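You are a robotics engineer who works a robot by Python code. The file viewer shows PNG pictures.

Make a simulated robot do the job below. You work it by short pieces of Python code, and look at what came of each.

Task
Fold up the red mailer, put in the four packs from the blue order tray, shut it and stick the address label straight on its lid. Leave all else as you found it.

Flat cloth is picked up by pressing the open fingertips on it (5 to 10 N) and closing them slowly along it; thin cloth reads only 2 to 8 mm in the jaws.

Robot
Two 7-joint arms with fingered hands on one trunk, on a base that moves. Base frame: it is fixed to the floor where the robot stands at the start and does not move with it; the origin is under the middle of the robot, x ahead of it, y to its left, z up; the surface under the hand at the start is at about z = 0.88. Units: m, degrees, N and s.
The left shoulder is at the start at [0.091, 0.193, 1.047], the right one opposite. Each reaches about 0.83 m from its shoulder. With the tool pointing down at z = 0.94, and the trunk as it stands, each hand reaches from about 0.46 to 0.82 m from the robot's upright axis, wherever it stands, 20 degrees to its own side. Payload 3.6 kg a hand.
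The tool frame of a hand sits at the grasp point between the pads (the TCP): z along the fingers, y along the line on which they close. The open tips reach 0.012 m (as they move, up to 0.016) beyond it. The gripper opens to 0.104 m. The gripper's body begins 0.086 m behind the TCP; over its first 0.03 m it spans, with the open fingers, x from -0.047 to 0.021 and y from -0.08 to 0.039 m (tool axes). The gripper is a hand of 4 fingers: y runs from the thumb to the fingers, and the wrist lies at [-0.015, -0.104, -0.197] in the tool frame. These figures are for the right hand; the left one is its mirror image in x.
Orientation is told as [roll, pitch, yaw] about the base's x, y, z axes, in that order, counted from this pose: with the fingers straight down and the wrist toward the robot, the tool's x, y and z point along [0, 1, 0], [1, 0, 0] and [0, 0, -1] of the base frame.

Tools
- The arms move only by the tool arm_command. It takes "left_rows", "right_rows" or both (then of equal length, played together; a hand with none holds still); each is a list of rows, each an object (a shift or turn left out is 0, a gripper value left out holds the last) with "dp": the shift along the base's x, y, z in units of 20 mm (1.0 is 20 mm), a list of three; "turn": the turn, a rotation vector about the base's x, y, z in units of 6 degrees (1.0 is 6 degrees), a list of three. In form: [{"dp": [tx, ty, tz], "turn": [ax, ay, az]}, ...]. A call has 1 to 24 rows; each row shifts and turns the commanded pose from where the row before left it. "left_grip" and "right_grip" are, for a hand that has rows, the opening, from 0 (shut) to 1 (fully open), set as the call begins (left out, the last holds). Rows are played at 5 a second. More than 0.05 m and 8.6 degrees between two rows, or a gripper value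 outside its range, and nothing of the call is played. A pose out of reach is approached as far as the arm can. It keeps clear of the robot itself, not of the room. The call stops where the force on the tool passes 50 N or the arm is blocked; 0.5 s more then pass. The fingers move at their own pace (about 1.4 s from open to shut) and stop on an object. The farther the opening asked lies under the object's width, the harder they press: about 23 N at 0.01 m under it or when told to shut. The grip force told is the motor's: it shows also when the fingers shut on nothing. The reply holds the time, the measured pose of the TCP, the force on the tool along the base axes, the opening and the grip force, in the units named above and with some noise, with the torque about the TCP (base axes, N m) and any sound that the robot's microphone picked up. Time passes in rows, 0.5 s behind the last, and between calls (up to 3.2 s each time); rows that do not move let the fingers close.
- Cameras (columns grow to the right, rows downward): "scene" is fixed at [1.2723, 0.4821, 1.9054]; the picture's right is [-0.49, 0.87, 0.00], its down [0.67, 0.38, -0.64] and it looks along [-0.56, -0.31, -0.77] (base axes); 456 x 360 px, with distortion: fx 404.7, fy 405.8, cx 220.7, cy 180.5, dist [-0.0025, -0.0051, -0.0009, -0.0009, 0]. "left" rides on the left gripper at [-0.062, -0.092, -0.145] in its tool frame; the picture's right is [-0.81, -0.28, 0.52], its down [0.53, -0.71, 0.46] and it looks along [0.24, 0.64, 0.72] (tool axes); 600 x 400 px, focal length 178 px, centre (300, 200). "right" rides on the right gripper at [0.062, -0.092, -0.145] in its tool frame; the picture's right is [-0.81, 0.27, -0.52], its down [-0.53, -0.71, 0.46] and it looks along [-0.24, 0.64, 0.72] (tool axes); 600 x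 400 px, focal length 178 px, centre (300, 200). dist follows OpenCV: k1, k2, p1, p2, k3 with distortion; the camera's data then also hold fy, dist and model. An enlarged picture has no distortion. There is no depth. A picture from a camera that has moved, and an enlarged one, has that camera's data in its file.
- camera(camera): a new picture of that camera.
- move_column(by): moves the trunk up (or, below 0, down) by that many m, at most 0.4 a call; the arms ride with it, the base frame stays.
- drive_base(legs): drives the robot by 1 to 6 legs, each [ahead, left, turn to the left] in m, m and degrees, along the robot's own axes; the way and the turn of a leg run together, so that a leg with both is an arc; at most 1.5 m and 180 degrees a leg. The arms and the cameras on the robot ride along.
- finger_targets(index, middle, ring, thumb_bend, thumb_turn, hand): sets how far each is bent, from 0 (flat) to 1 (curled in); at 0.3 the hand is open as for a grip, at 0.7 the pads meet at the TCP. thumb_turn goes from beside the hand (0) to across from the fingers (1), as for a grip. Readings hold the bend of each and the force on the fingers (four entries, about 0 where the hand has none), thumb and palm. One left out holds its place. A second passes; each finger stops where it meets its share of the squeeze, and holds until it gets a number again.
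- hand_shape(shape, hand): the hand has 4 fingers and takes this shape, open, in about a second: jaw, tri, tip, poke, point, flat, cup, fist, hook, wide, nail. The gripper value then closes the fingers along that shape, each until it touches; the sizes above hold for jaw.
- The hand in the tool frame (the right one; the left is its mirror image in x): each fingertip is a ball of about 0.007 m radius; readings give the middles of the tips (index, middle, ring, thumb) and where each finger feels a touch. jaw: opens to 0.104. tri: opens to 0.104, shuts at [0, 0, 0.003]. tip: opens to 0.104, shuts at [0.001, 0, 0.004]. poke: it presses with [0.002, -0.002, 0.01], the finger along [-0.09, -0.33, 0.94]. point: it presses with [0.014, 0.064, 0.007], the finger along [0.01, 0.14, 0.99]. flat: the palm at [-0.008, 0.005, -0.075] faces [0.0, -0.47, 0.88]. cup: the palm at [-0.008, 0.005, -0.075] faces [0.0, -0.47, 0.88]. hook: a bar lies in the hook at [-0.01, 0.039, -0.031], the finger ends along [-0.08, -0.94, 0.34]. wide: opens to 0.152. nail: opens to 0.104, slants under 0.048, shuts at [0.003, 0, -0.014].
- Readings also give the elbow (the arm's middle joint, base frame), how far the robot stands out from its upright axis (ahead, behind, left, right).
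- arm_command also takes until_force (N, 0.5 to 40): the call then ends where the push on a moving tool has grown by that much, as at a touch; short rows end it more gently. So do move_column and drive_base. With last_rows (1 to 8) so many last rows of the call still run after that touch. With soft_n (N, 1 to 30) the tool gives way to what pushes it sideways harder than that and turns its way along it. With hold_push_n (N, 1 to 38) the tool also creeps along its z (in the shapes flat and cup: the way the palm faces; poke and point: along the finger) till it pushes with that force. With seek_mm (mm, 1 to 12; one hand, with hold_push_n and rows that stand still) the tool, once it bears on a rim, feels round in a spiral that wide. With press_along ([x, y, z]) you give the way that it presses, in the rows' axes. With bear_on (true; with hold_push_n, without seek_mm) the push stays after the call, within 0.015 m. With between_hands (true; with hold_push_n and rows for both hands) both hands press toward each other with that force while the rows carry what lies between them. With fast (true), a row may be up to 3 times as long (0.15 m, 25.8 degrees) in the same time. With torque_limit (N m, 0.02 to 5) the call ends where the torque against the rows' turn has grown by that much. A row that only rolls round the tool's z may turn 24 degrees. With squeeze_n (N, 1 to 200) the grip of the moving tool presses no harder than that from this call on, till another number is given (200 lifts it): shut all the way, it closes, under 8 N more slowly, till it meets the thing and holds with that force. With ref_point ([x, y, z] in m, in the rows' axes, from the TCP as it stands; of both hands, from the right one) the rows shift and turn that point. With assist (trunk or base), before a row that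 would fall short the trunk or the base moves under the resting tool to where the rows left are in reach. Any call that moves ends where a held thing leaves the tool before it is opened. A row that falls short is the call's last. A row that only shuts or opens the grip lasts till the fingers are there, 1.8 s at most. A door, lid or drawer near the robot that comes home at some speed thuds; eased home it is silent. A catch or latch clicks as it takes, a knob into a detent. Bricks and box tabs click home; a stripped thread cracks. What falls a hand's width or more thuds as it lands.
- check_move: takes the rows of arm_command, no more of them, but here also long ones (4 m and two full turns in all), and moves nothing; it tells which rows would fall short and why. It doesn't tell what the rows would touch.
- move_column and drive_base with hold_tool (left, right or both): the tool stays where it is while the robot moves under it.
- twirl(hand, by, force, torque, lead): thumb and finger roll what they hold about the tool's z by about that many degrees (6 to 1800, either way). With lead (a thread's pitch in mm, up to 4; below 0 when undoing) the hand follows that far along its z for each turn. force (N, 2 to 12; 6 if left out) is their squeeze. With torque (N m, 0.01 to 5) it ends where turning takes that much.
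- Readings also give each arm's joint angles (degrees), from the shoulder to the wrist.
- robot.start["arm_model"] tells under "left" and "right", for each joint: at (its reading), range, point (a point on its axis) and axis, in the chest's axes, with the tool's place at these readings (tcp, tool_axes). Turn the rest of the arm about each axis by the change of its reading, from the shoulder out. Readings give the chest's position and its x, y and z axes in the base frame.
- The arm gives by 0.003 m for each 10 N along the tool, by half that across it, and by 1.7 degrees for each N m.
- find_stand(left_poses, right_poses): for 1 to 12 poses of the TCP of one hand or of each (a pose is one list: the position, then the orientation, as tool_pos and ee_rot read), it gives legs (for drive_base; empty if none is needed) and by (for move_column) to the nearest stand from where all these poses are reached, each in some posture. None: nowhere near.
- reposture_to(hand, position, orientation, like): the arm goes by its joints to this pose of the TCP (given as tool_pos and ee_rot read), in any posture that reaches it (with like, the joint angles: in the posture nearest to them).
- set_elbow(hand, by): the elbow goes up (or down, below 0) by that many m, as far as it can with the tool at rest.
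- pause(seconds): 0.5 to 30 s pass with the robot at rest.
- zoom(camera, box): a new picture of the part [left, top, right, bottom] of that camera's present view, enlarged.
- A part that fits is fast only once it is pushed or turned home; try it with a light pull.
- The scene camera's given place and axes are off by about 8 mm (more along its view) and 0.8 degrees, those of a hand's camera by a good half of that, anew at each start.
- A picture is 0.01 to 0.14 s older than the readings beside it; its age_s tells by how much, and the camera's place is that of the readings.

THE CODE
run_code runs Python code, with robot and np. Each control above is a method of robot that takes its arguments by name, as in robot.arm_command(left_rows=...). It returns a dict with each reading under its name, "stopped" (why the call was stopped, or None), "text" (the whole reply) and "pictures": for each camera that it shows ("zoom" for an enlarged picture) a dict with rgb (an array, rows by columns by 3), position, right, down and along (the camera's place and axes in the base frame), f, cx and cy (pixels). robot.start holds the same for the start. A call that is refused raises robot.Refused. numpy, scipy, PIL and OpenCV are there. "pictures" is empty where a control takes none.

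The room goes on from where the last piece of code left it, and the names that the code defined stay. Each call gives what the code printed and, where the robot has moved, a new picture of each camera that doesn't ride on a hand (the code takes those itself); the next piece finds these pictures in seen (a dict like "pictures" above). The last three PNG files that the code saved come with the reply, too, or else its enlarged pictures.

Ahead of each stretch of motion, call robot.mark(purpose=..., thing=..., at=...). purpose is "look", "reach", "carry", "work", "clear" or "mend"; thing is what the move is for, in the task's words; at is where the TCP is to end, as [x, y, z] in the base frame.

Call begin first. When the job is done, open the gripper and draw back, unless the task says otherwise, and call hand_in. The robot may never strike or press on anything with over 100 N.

Request:
begin()

```text
The code runs in /workdir/runs/start0.
time_s: 0.0
left_tool_pos: [0.5799, 0.042, 1.1465]
left_ee_rot: [0.0, -0.1, 0.1]
left_force: [0.2, 0.6, -0.4]
left_torque: [0.01, -0.01, -0.01]
left_gripper_width: 0.1038
left_grasp_force: 0.0
left_shape: jaw
left_bend: [0.3, 0.3, 0.3, 0.3, 0.97]
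left_finger forces: [0.0, 0.0, 0.0, 0.0, 0.0, 0.0]
left_fingertips: [[-0.0067, 0.0584, 0.0031], [0.0116, 0.0592, 0.0042], [0.0289, 0.0601, -0.0003], [0.0, -0.0585, 0.0016]]
left_joint angles: [139.7, 13.3, -50.4, 77.5, 58.0, -115.2, 49.0]
left_elbow: [0.3865, 0.2416, 1.1388]
right_tool_pos: [0.4224, -0.4, 1.078]
right_ee_rot: [-0.1, 0.0, 0.0]
right_force: [-0.8, -0.5, -0.4]
right_torque: [0.0, 0.02, 0.0]
right_gripper_width: 0.1035
right_grasp_force: 0.1
right_shape: jaw
right_bend: [0.3, 0.3, 0.3, 0.3, 0.97]
right_finger forces: [0.0, 0.1, 0.0, 0.0, 0.0, 0.1]
right_fingertips: [[0.0059, 0.058, 0.0033], [-0.0106, 0.0591, 0.0043], [-0.0288, 0.059, -0.0005], [-0.0008, -0.0588, 0.0028]]
right_joint angles: [37.3, 94.8, 40.7, 110.3, 95.5, -93.7, 23.4]
right_elbow: [0.1103, -0.5014, 1.0895]
trunk travel left (down, up): [-0.275, 0.261]
robot x, y, heading: [-0.0026, 0.0015, -0.1]
stands out: [0.656, 0.288, 0.32, 0.566]
chest position: [0.075, 0.0002, 1.0596]
chest axes: [[0.8142, 0.0, -0.5806], [0.0, 1.0, 0.0], [0.5806, 0.0, 0.8142]]
at 0 s; pictures: scene
```

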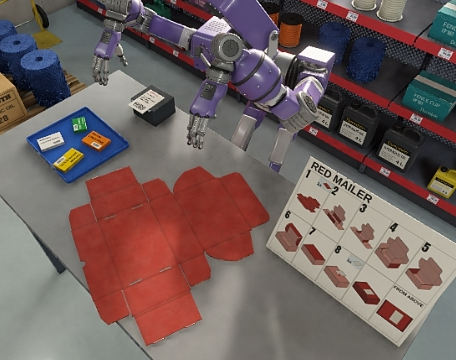

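```python
from PIL import Image
import json
def save(p, name):
    Image.fromarray(np.asarray(p['rgb']).astype(np.uint8)).save(name)
print(robot.start.keys())
print(robot.start['arm_model'])
z=robot.zoom(camera='scene', box=[260,150,456,350])
print({k:(v if k!='rgb' else v.shape) for k,v in z['pictures']['zoom'].items()})
save(z['pictures']['zoom'],'z1.png')
z2=robot.zoom(camera='scene', box=[55,150,285,355])
save(z2['pictures']['zoom'],'z2.png')
z3=robot.zoom(camera='scene', box=[15,70,190,195])
save(z3['pictures']['zoom'],'z3.png')
```

```text
dict_keys(['stopped', 'text', 'time_s', 'left_tool_pos', 'left_ee_rot', 'left_force', 'left_torque', 'left_gripper_width', 'left_grasp_force', 'left_shape', 'left_bend', 'left_finger forces', 'left_fingertips', 'left_joint angles', 'left_elbow', 'right_tool_pos', 'right_ee_rot', 'right_force', 'right_torque', 'right_gripper_width', 'right_grasp_force', 'right_shape', 'right_bend', 'right_finger forces', 'right_fingertips', 'right_joint angles', 'right_elbow', 'trunk travel left (down, up)', 'robot x, y, heading', 'stands out', 'chest position', 'chest axes', 'pictures', 'arm_model'])
{'left': {'at': [139.65, 13.33, -50.41, 77.54, 57.95, -115.17, 48.97], 'range': [[-66.0, 170.0], [-23.0, 147.0], [-147.0, 147.0], [2.0, 144.0], [-164.0, 164.0], [-115.0, 115.0], [-172.0, 172.0]], 'point': [[0.02, 0.1246, 0.0], [0.02, 0.1926, 0.0], [0.079, 0.2142, 0.0694], [0.2057, 0.2427, 0.2474], [0.2052, 0.1911, 0.3291], [0.161, 0.0574, 0.4652], [0.2134, 0.0574, 0.4486]], 'axis': [[0.0, -1.0, 0.0], [-0.7621, 0.0, 0.6474], [-0.63, -0.2306, -0.7416], [0.6825, -0.62, -0.387], [0.2259, 0.6825, -0.6951], [-0.227, -0.657, -0.7189], [-0.9535, -0.0004, 0.3015]], 'slides': [False, False, False, False, False, False, False], 'tcp': [0.3605, 0.0425, 0.3651],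 'tool_axes': [[-0.0007, 1.0, -0.0007], [0.8146, 0.0009, 0.58], [0.58, -0.0002, -0.8146]]}, 'right': {'at': [37.28, 94.77, 40.7, 110.31, 95.51, -93.69, 23.43], 'range': [[-66.0, 170.0], [-23.0, 147.0], [-147.0, 147.0], [2.0, 144.0], [-164.0, 164.0], [-115.0, 115.0], [-172.0, 172.0]], 'point': [[0.02, -0.1246, 0.0], [0.02, -0.1926, 0.0], [0.0153, -0.2859, 0.0062], [0.0104, -0.502, 0.0491], [0.0309, -0.4921, 0.143], [0.0728, -0.4144, 0.3179], [0.1253, -0.4144, 0.3013]], 'axis': [[0.0, -1.0, 0.0], [-0.7957, 0.0, -0.6057], [-0.0503, -0.9965, 0.0661], [-0.9765, 0.063, 0.2062], [0.2141, 0.3968, 0.8926], [0.1193, -0.9176, 0.3793], [0.9537, -0.0003, -0.3007]], 'slides': [False, False, False, False, False, False, False], 'tcp': [0.2724, -0.3995, 0.2179], 'tool_axes': [[0.0003, 1.0, 0.0], [0.8141, -0.0002, 0.5807], [0.5807, -0.0002, -0.8141]]}}
{'position': array([1.2723, 0.4821, 1.9054]), 'right': array([-0.4864,  0.8737,  0.    ]), 'down': array([ 0.674 ,  0.3752, -0.6363]), 'along': array([-0.556 , -0.3095, -0.7714]), 'f': 726.0, 'cx': 29.6, 'cy': 54.6, 'age_s': 0.031, 'rgb': (360, 456, 3)}
at 0 s; pictures: z1.png, z2.png, z3.png
```

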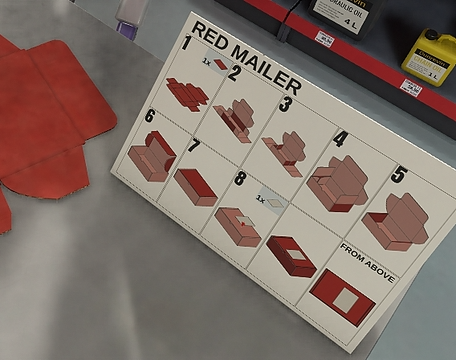

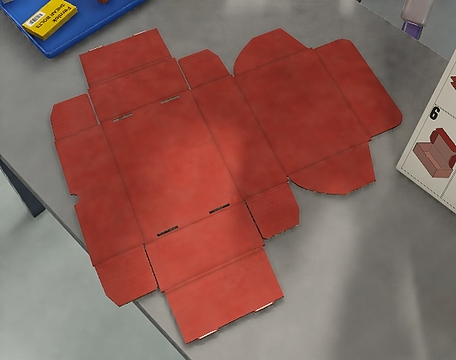

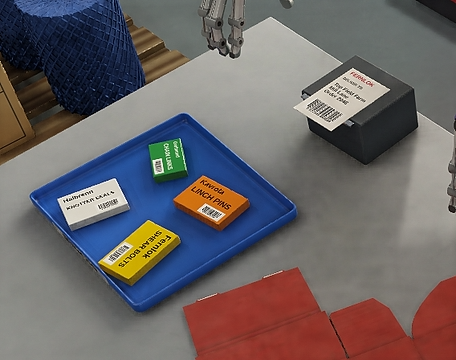

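```python
def zm(box,name,cam='scene',scale=2):
    z=robot.zoom(camera=cam, box=box)['pictures']['zoom']
    im=Image.fromarray(np.asarray(z['rgb']).astype(np.uint8))
    if scale!=1: im=im.resize((im.width*scale,im.height*scale),Image.LANCZOS)
    im.save(name)
    return z
zm([290,170,366,230],'z1.png')
zm([340,205,416,265],'z2.png')
zm([380,235,456,295],'z3.png')
```

```text
at 0 s; pictures: z1.png, z2.png, z3.png
```

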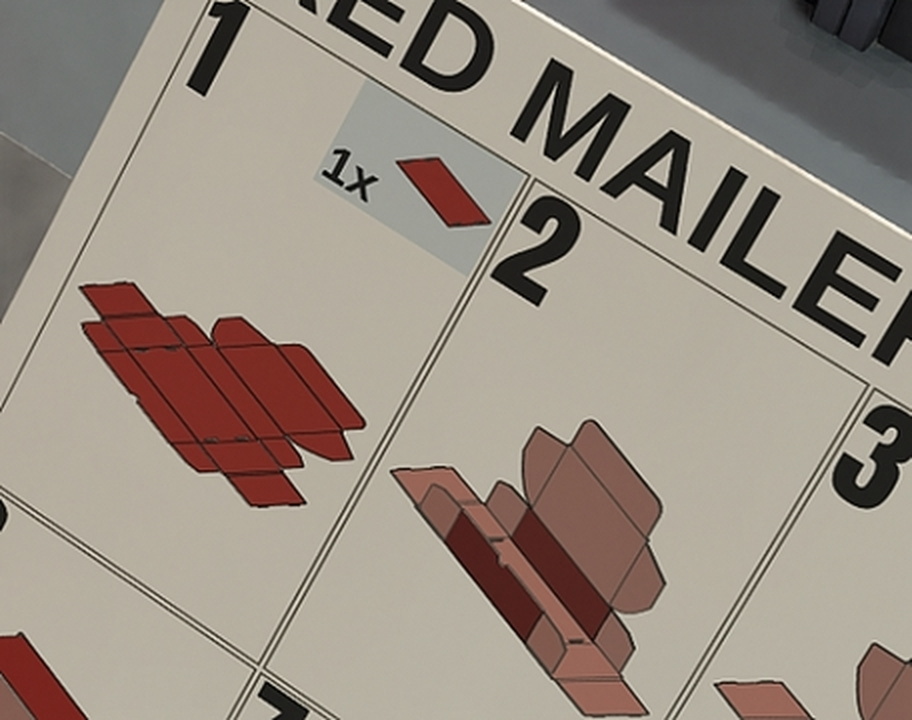

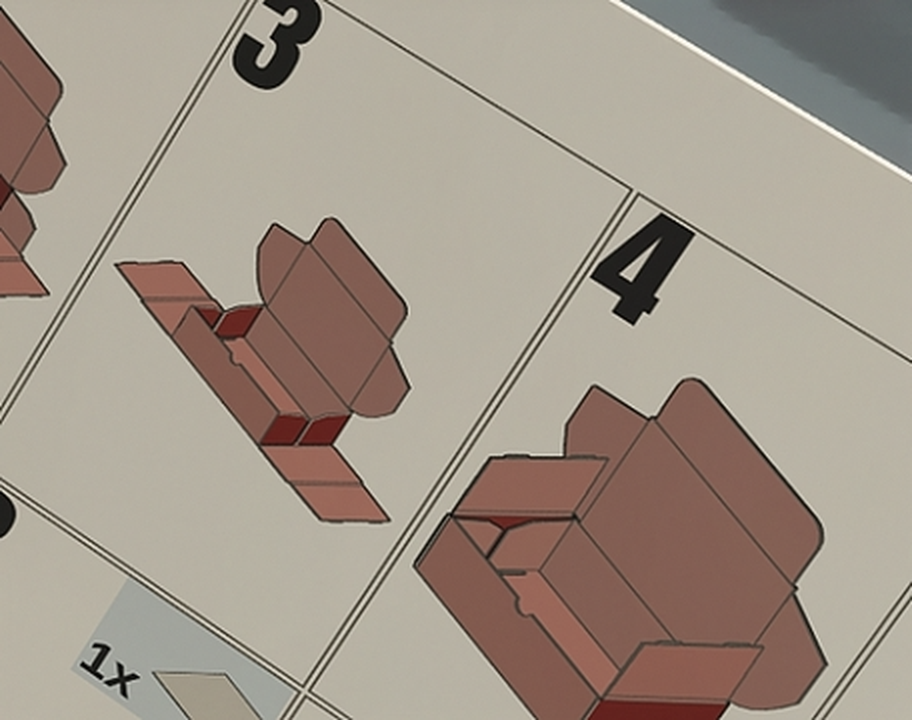

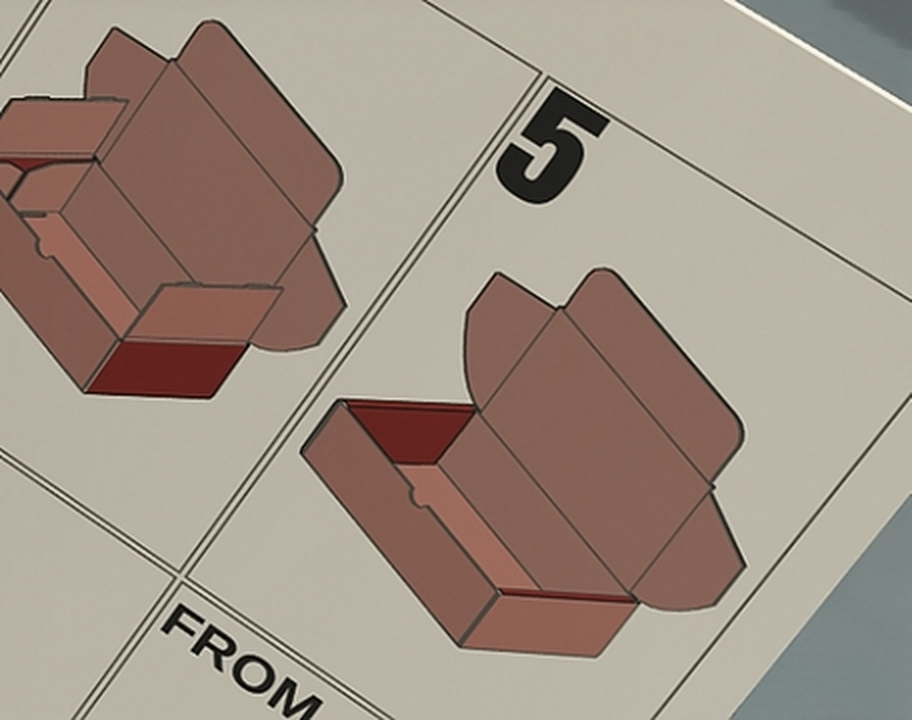

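```python
zm([265,210,341,270],'z1.png')
zm([315,250,391,310],'z2.png')
zm([360,280,436,340],'z3.png')
```

```text
at 0 s; pictures: z1.png, z2.png, z3.png
```

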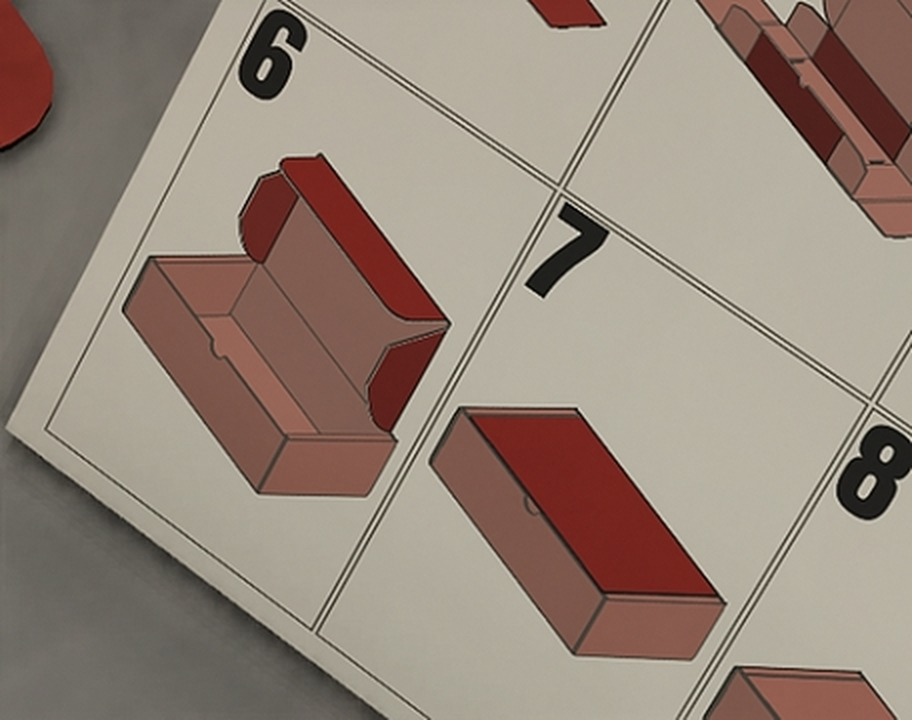

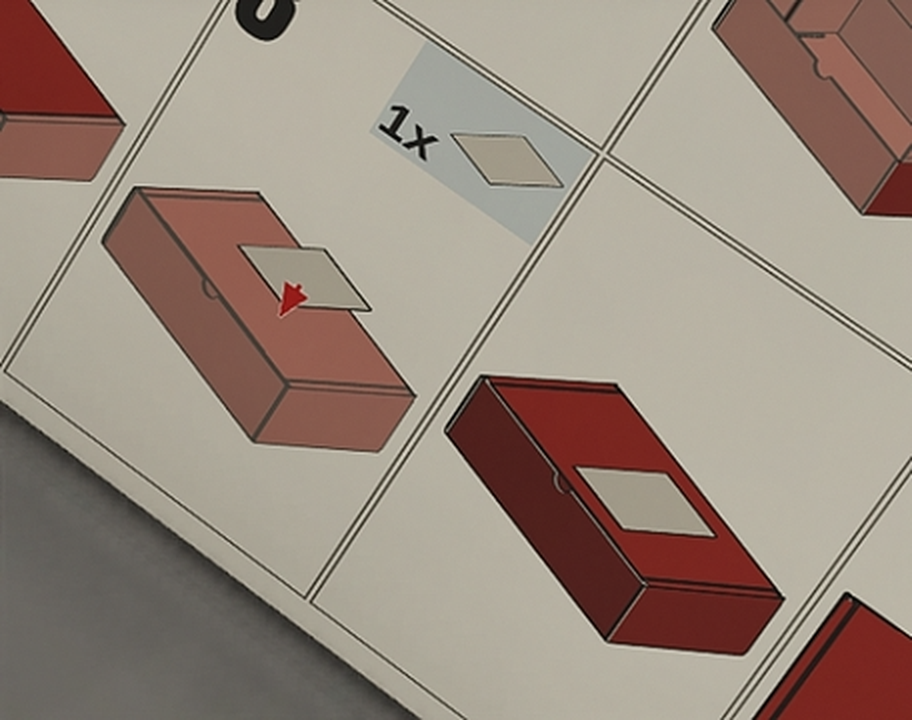

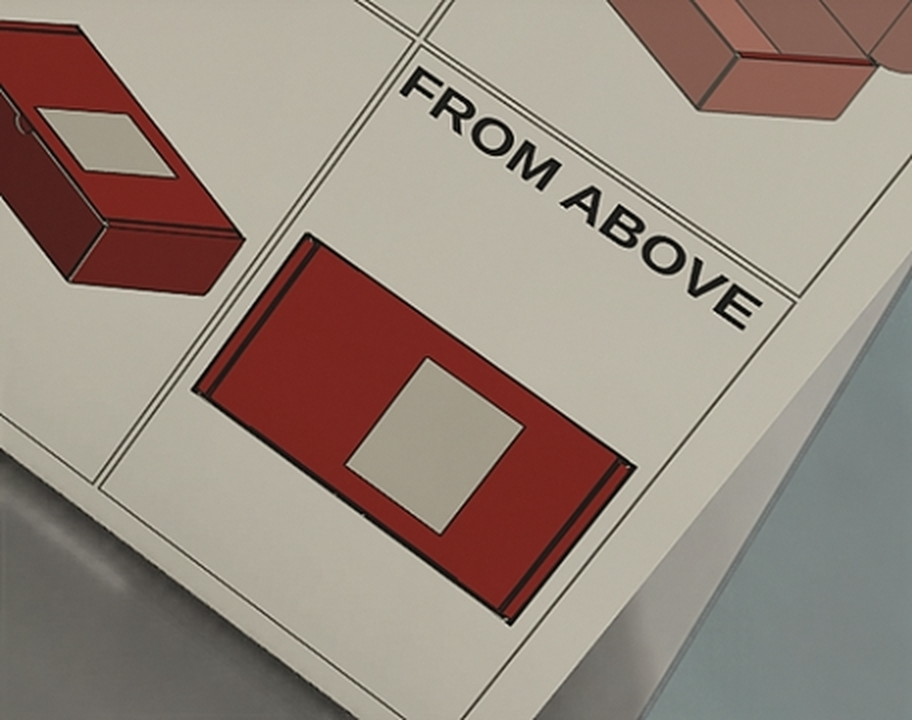

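```python
import cv2
from PIL import ImageDraw
def proj(p,P):
    P=np.asarray(P,float); d=P-np.asarray(p['position'])
    x=d@np.asarray(p['right']); y=d@np.asarray(p['down']); z=d@np.asarray(p['along'])
    xn=x/z; yn=y/z
    fy=p.get('fy',p['f'])
    if p.get('dist') is not None:
        k1,k2,p1,p2,k3=p['dist']; r2=xn*xn+yn*yn; s=1+k1*r2+k2*r2*r2+k3*r2**3
        xn,yn=xn*s+2*p1*xn*yn+p2*(r2+2*xn*xn), yn*s+p1*(r2+2*yn*yn)+2*p2*xn*yn
    return np.stack([p['cx']+p['f']*xn,p['cy']+fy*yn],-1), z
def ray(p,u,v):
    d=np.asarray(p['along'])+(u-p['cx'])/p['f']*np.asarray(p['right'])+(v-p['cy'])/p.get('fy',p['f'])*np.asarray(p['down'])
    return d/np.linalg.norm(d)
def onz(p,u,v,z):
    d=ray(p,u,v); o=np.asarray(p['position']); return o+d*(z-o[2])/d[2]
def topview(ps,xr,yr,z,res=0.001,name=None,grid=0.05):
    # up = +x, left = +y
    xs=np.arange(xr[1],xr[0],-res); ys=np.arange(yr[1],yr[0],-res)
    X,Y=np.meshgrid(xs,ys,indexing='ij'); P=np.stack([X,Y,np.full_like(X,z)],-1)
    out=np.zeros(X.shape+(3,),np.uint8)
    for p in ps:
        uv,d=proj(p,P); h,w=p['rgb'].shape[:2]
        m=(d>0)&(uv[...,0]>=0)&(uv[...,0]<w-1)&(uv[...,1]>=0)&(uv[...,1]<h-1)
        r=cv2.remap(np.asarray(p['rgb']).astype(np.uint8),uv[...,0].astype(np.float32),uv[...,1].astype(np.float32),cv2.INTER_CUBIC)
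        out[m]=r[m]
    im=Image.fromarray(out); d=ImageDraw.Draw(im)
    if grid:
        for x in np.arange(np.ceil(xr[0]/grid)*grid,xr[1],grid):
            r=(xr[1]-x)/res; d.line([(0,r),(12,r)],fill=(255,255,0)); d.text((14,r-5),'%.2f'%x,fill=(255,255,0))
            for y in np.arange(np.ceil(yr[0]/grid)*grid,yr[1],grid):
                c=(yr[1]-y)/res; d.line([(c-2,r),(c+2,r)],fill=(0,255,255)); d.line([(c,r-2),(c,r+2)],fill=(0,255,255))
        for y in np.arange(np.ceil(yr[0]/grid)*grid,yr[1],grid):
            c=(yr[1]-y)/res; d.line([(c,0),(c,12)],fill=(255,255,0)); d.text((c-12,14),'%.2f'%y,fill=(255,255,0))
    if name: im.save(name)
    return im
def zoom(box,cam='scene'):
    return robot.zoom(camera=cam, box=list(box))['pictures']['zoom']
sc0=robot.camera(camera='scene')['pictures']['scene']
tiles=[sc0]
for u in range(10,290,90):
    for v in range(60,330,72):
        b=[u,v,u+101,min(v+80,360)]
        tiles.append(zoom(b))
tiles0=tiles
topview(tiles,(0.2,1.0),(-0.75,0.55),0.88,0.001,'top.png')
L=robot.camera(camera='left')['pictures']['left']; R=robot.camera(camera='right')['pictures']['right']
save(L,'l.png'); save(R,'r.png')
L0,R0=L,R
print({k:v for k,v in L.items() if k!='rgb'})
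print({k:v for k,v in R.items() if k!='rgb'})
```

```text
{'position': array([ 0.489 , -0.02  ,  1.2922]), 'right': array([-0.2747, -0.8106, -0.5171]), 'down': array([-0.7144,  0.5321, -0.4546]), 'along': array([ 0.6437,  0.2445, -0.7252]), 'f': 178.0, 'cx': 300.0, 'cy': 200.0, 'age_s': 0.052}
{'position': array([ 0.3317, -0.3356,  1.2231]), 'right': array([ 0.2743, -0.8107,  0.5173]), 'down': array([-0.7138, -0.532 , -0.4554]), 'along': array([ 0.6445, -0.2442, -0.7246]), 'f': 178.0, 'cx': 300.0, 'cy': 200.0, 'age_s': 0.041}
at 0 s; pictures: top.png, l.png, r.png
```

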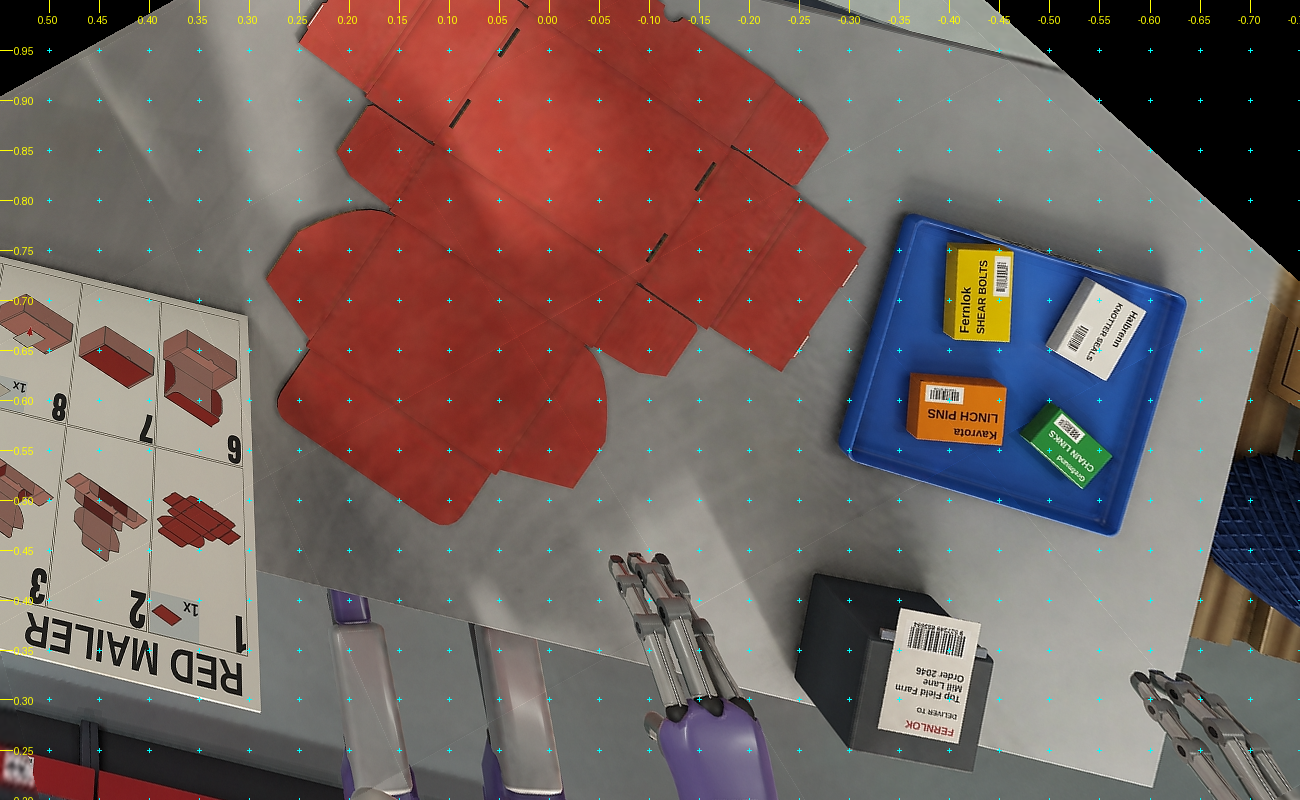

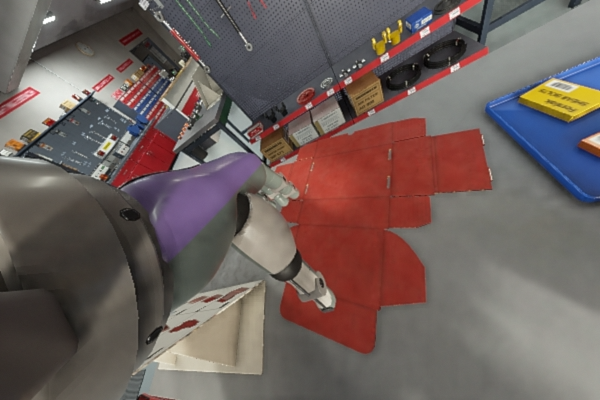

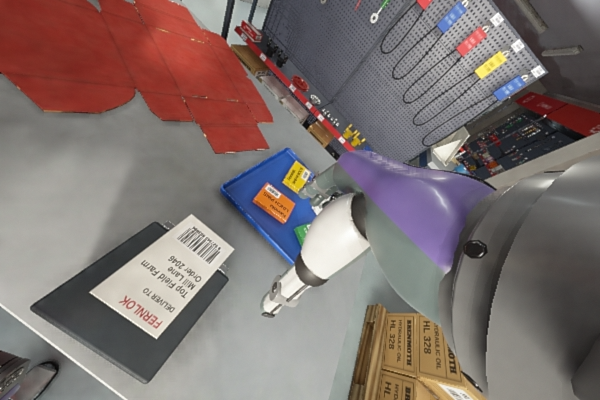

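```python
topview(tiles0,(0.4,1.2),(-0.4,0.4),0.88,0.0008,'top.png')
topview([L0],(0.3,1.2),(-0.7,0.4),0.88,0.0012,'topl.png')
topview([R0],(0.2,1.2),(-0.7,0.4),0.88,0.0012,'topr.png')
```

```text
at 0 s; pictures: top.png, topl.png, topr.png
```

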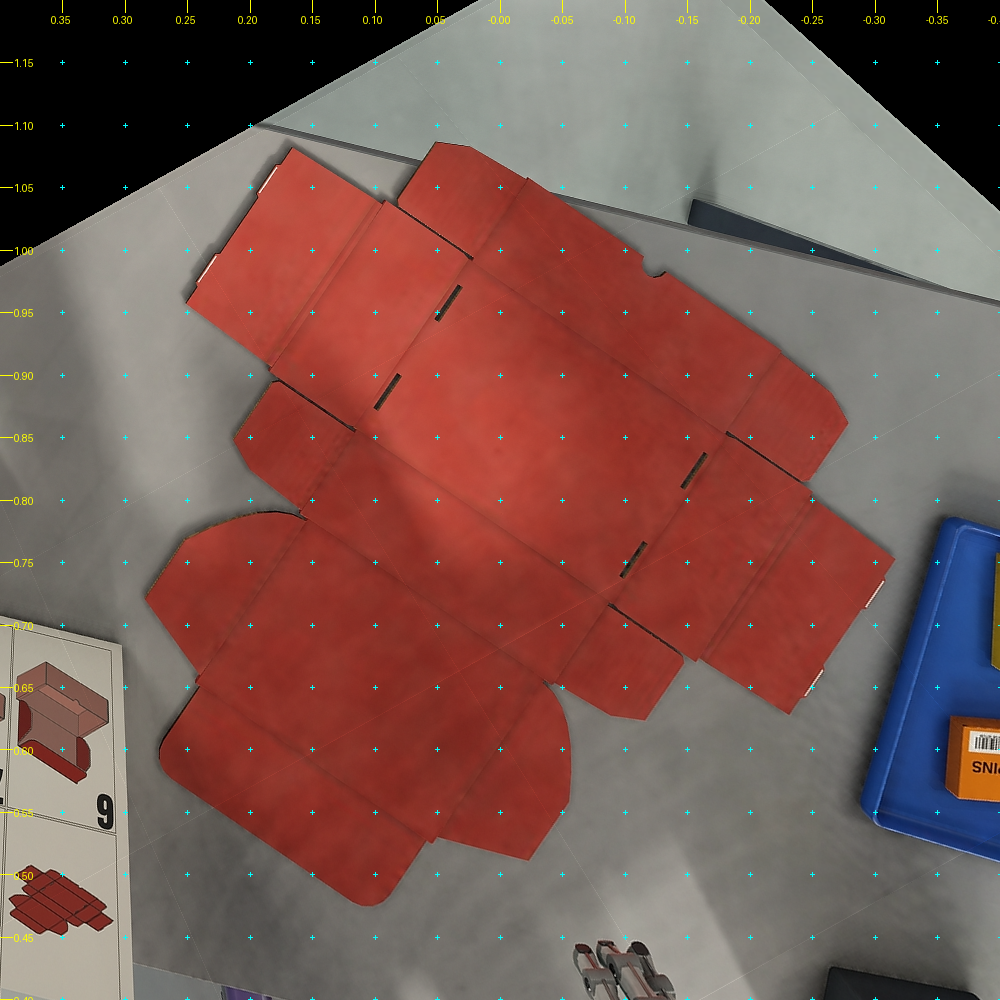

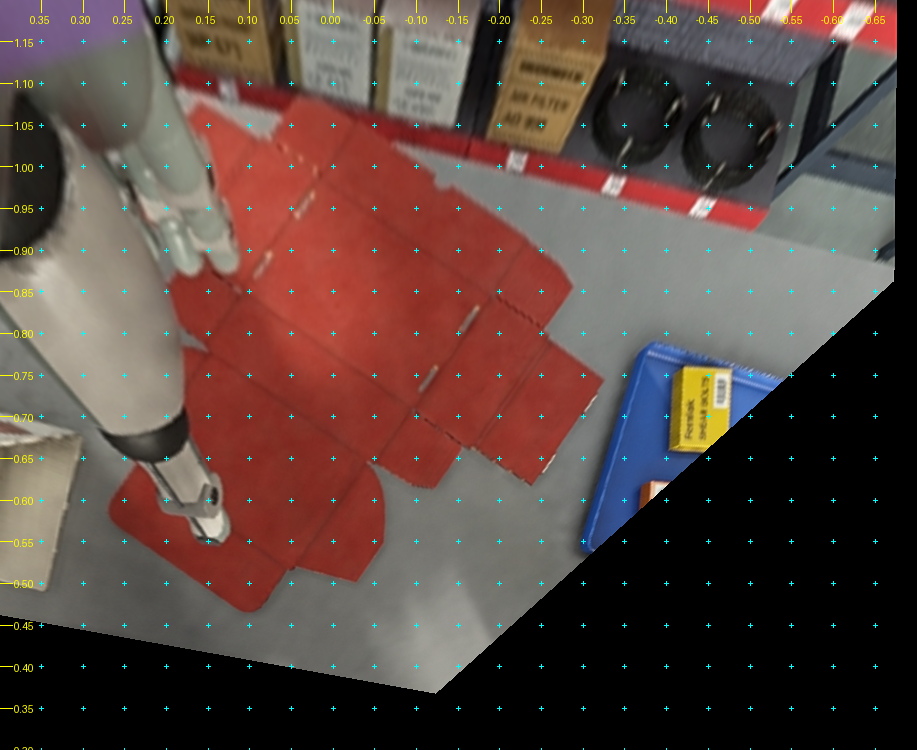

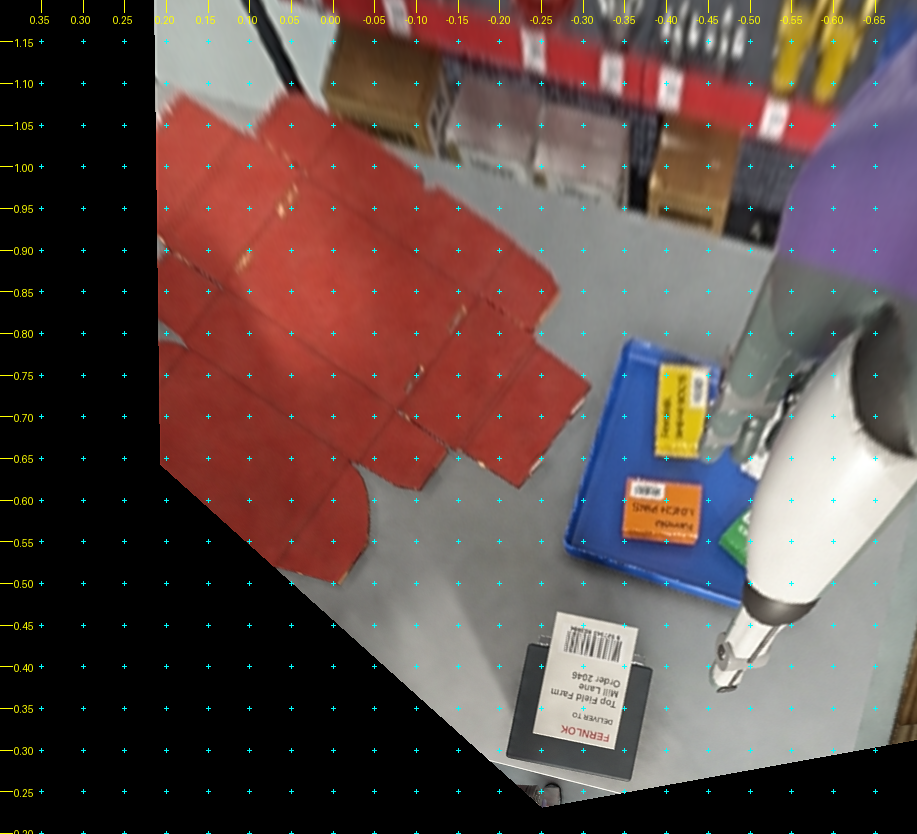

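```python
zm([130,290,206,350],'z1.png')
zm([195,215,271,275],'z2.png')
zm([75,270,151,330],'z3.png')
```

```text
at 0 s; pictures: z1.png, z2.png, z3.png
```

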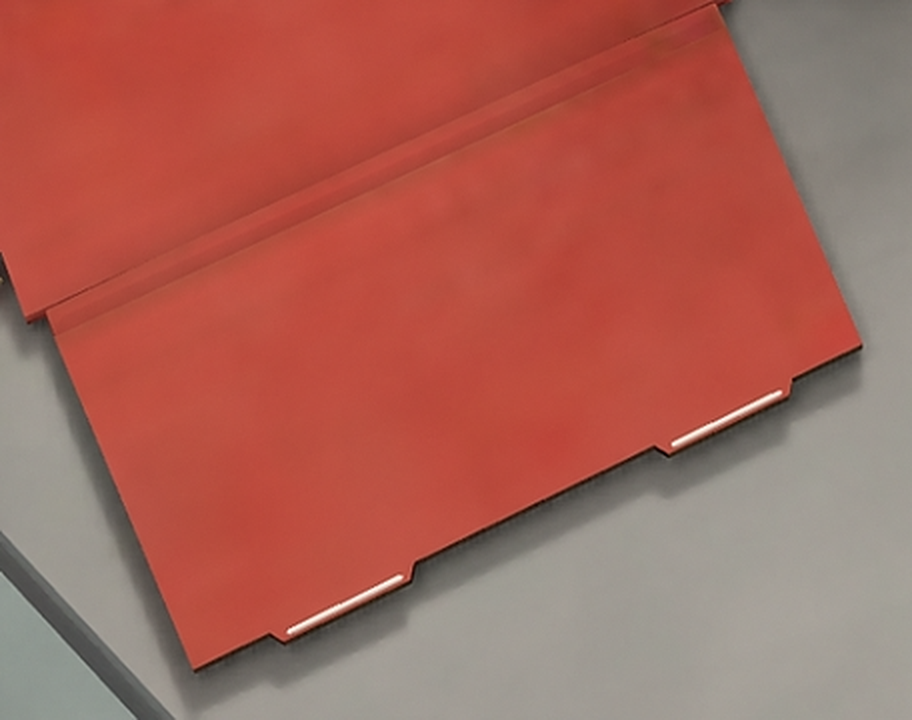

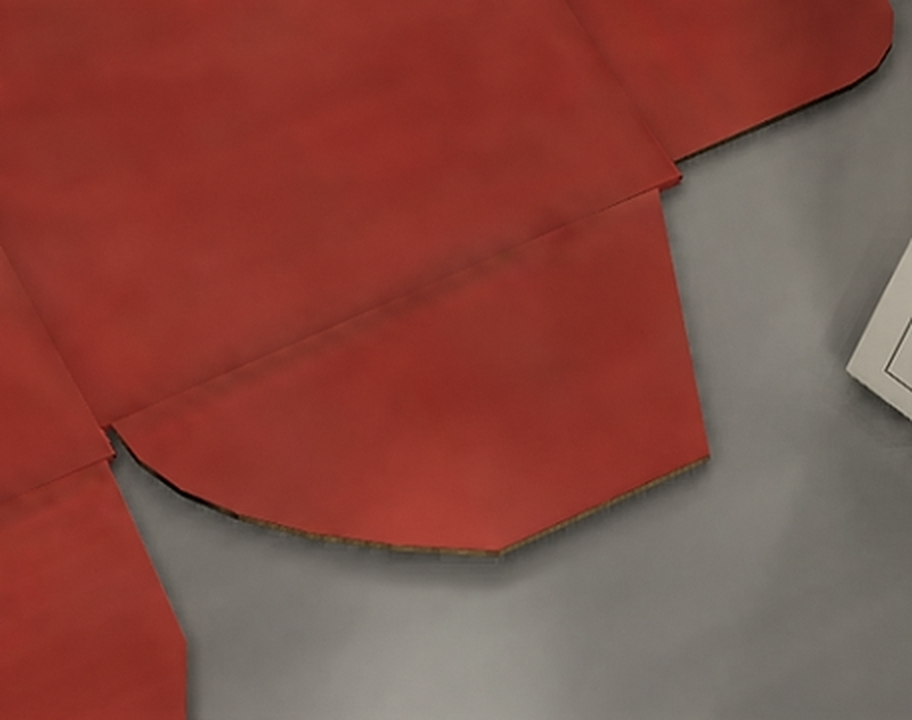

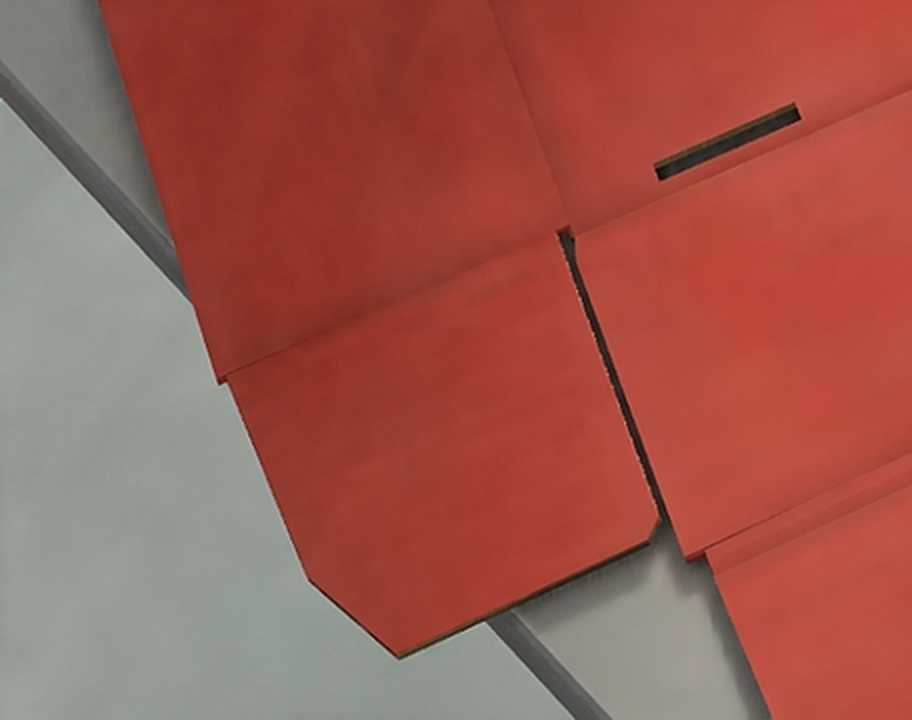

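```python
zm([60,190,136,250],'z1.png')
zm([120,160,196,220],'z2.png')
zm([115,75,191,135],'z3.png')
```

```text
at 0 s; pictures: z1.png, z2.png, z3.png
```

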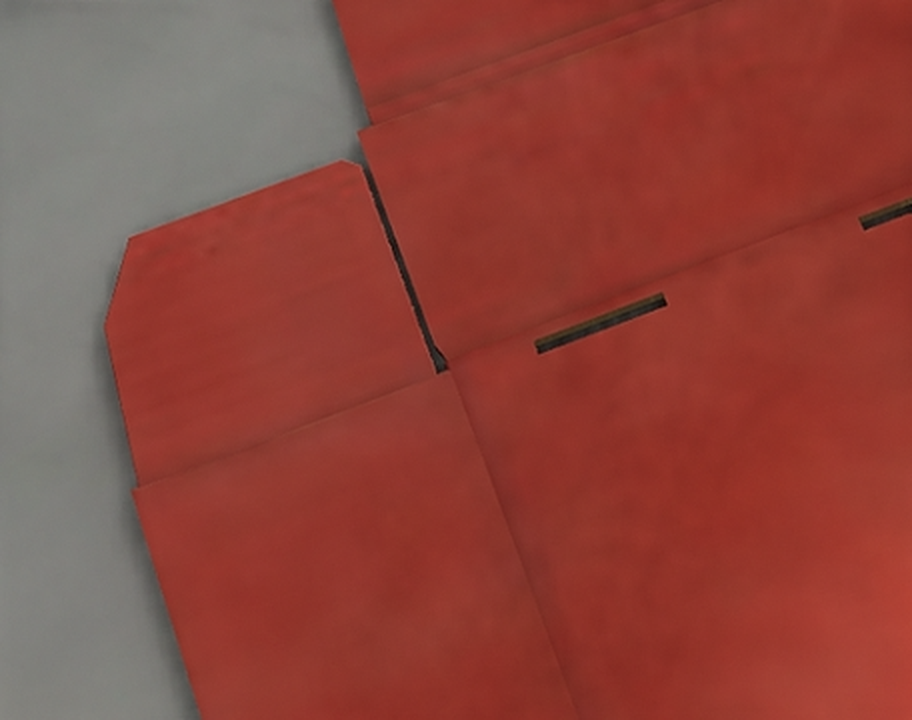

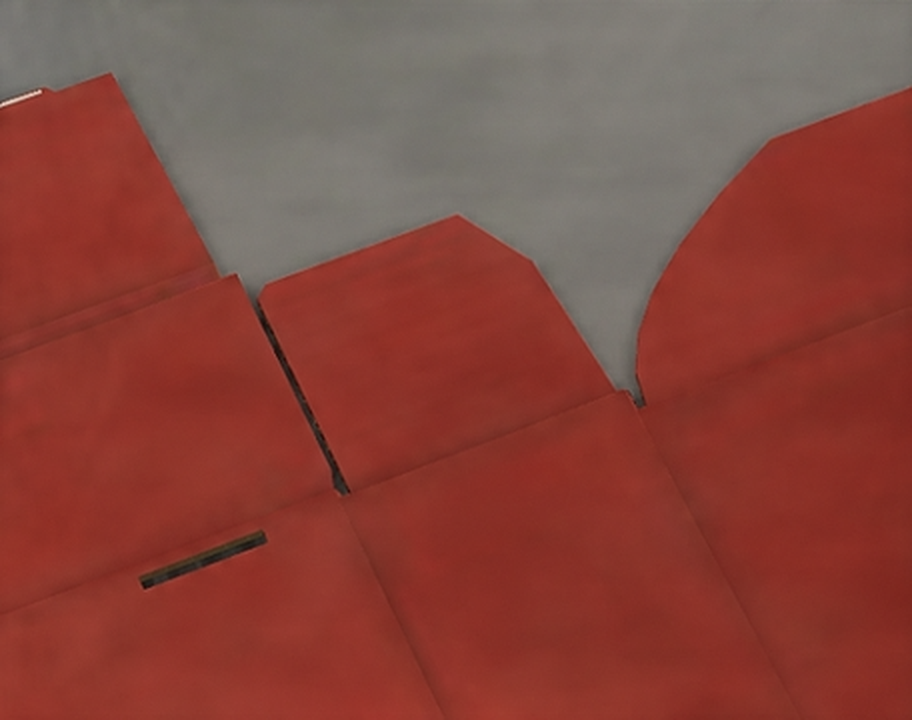

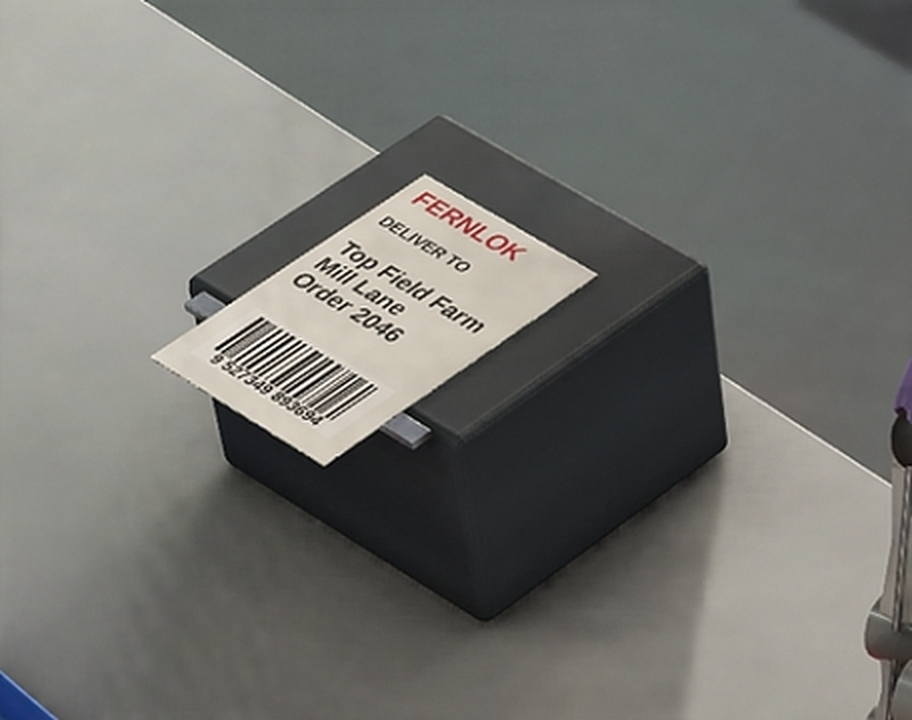

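```python
def tiles_for(cam,u0,v0,u1,v1,w,h,ov=0.85):
    out=[]
    u=u0
    while True:
        v=v0
        while True:
            out.append(zoom([int(u),int(v),int(u+w),int(v+h)],cam))
            if v+h>=v1: break
            v=min(v+h*ov,v1-h)
        if u+w>=u1: break
        u=min(u+w*ov,u1-w)
    return out
tl=tiles_for('left',265,110,505,360,105,70)
tr=tiles_for('right',0,0,285,165,105,70)
ts=tiles_for('scene',60,158,276,352,76,60)
print(len(tl),len(tr),len(ts))
topview([L0]+tl,(0.4,1.2),(-0.4,0.4),0.88,0.0008,'topl.png')
topview([R0]+tr,(0.4,1.2),(-0.4,0.4),0.88,0.0008,'topr.png')
zm([395,110,500,180],'z1.png','left',scale=2)
```

```text
15 12 16
at 0 s; pictures: topl.png, topr.png, z1.png
```

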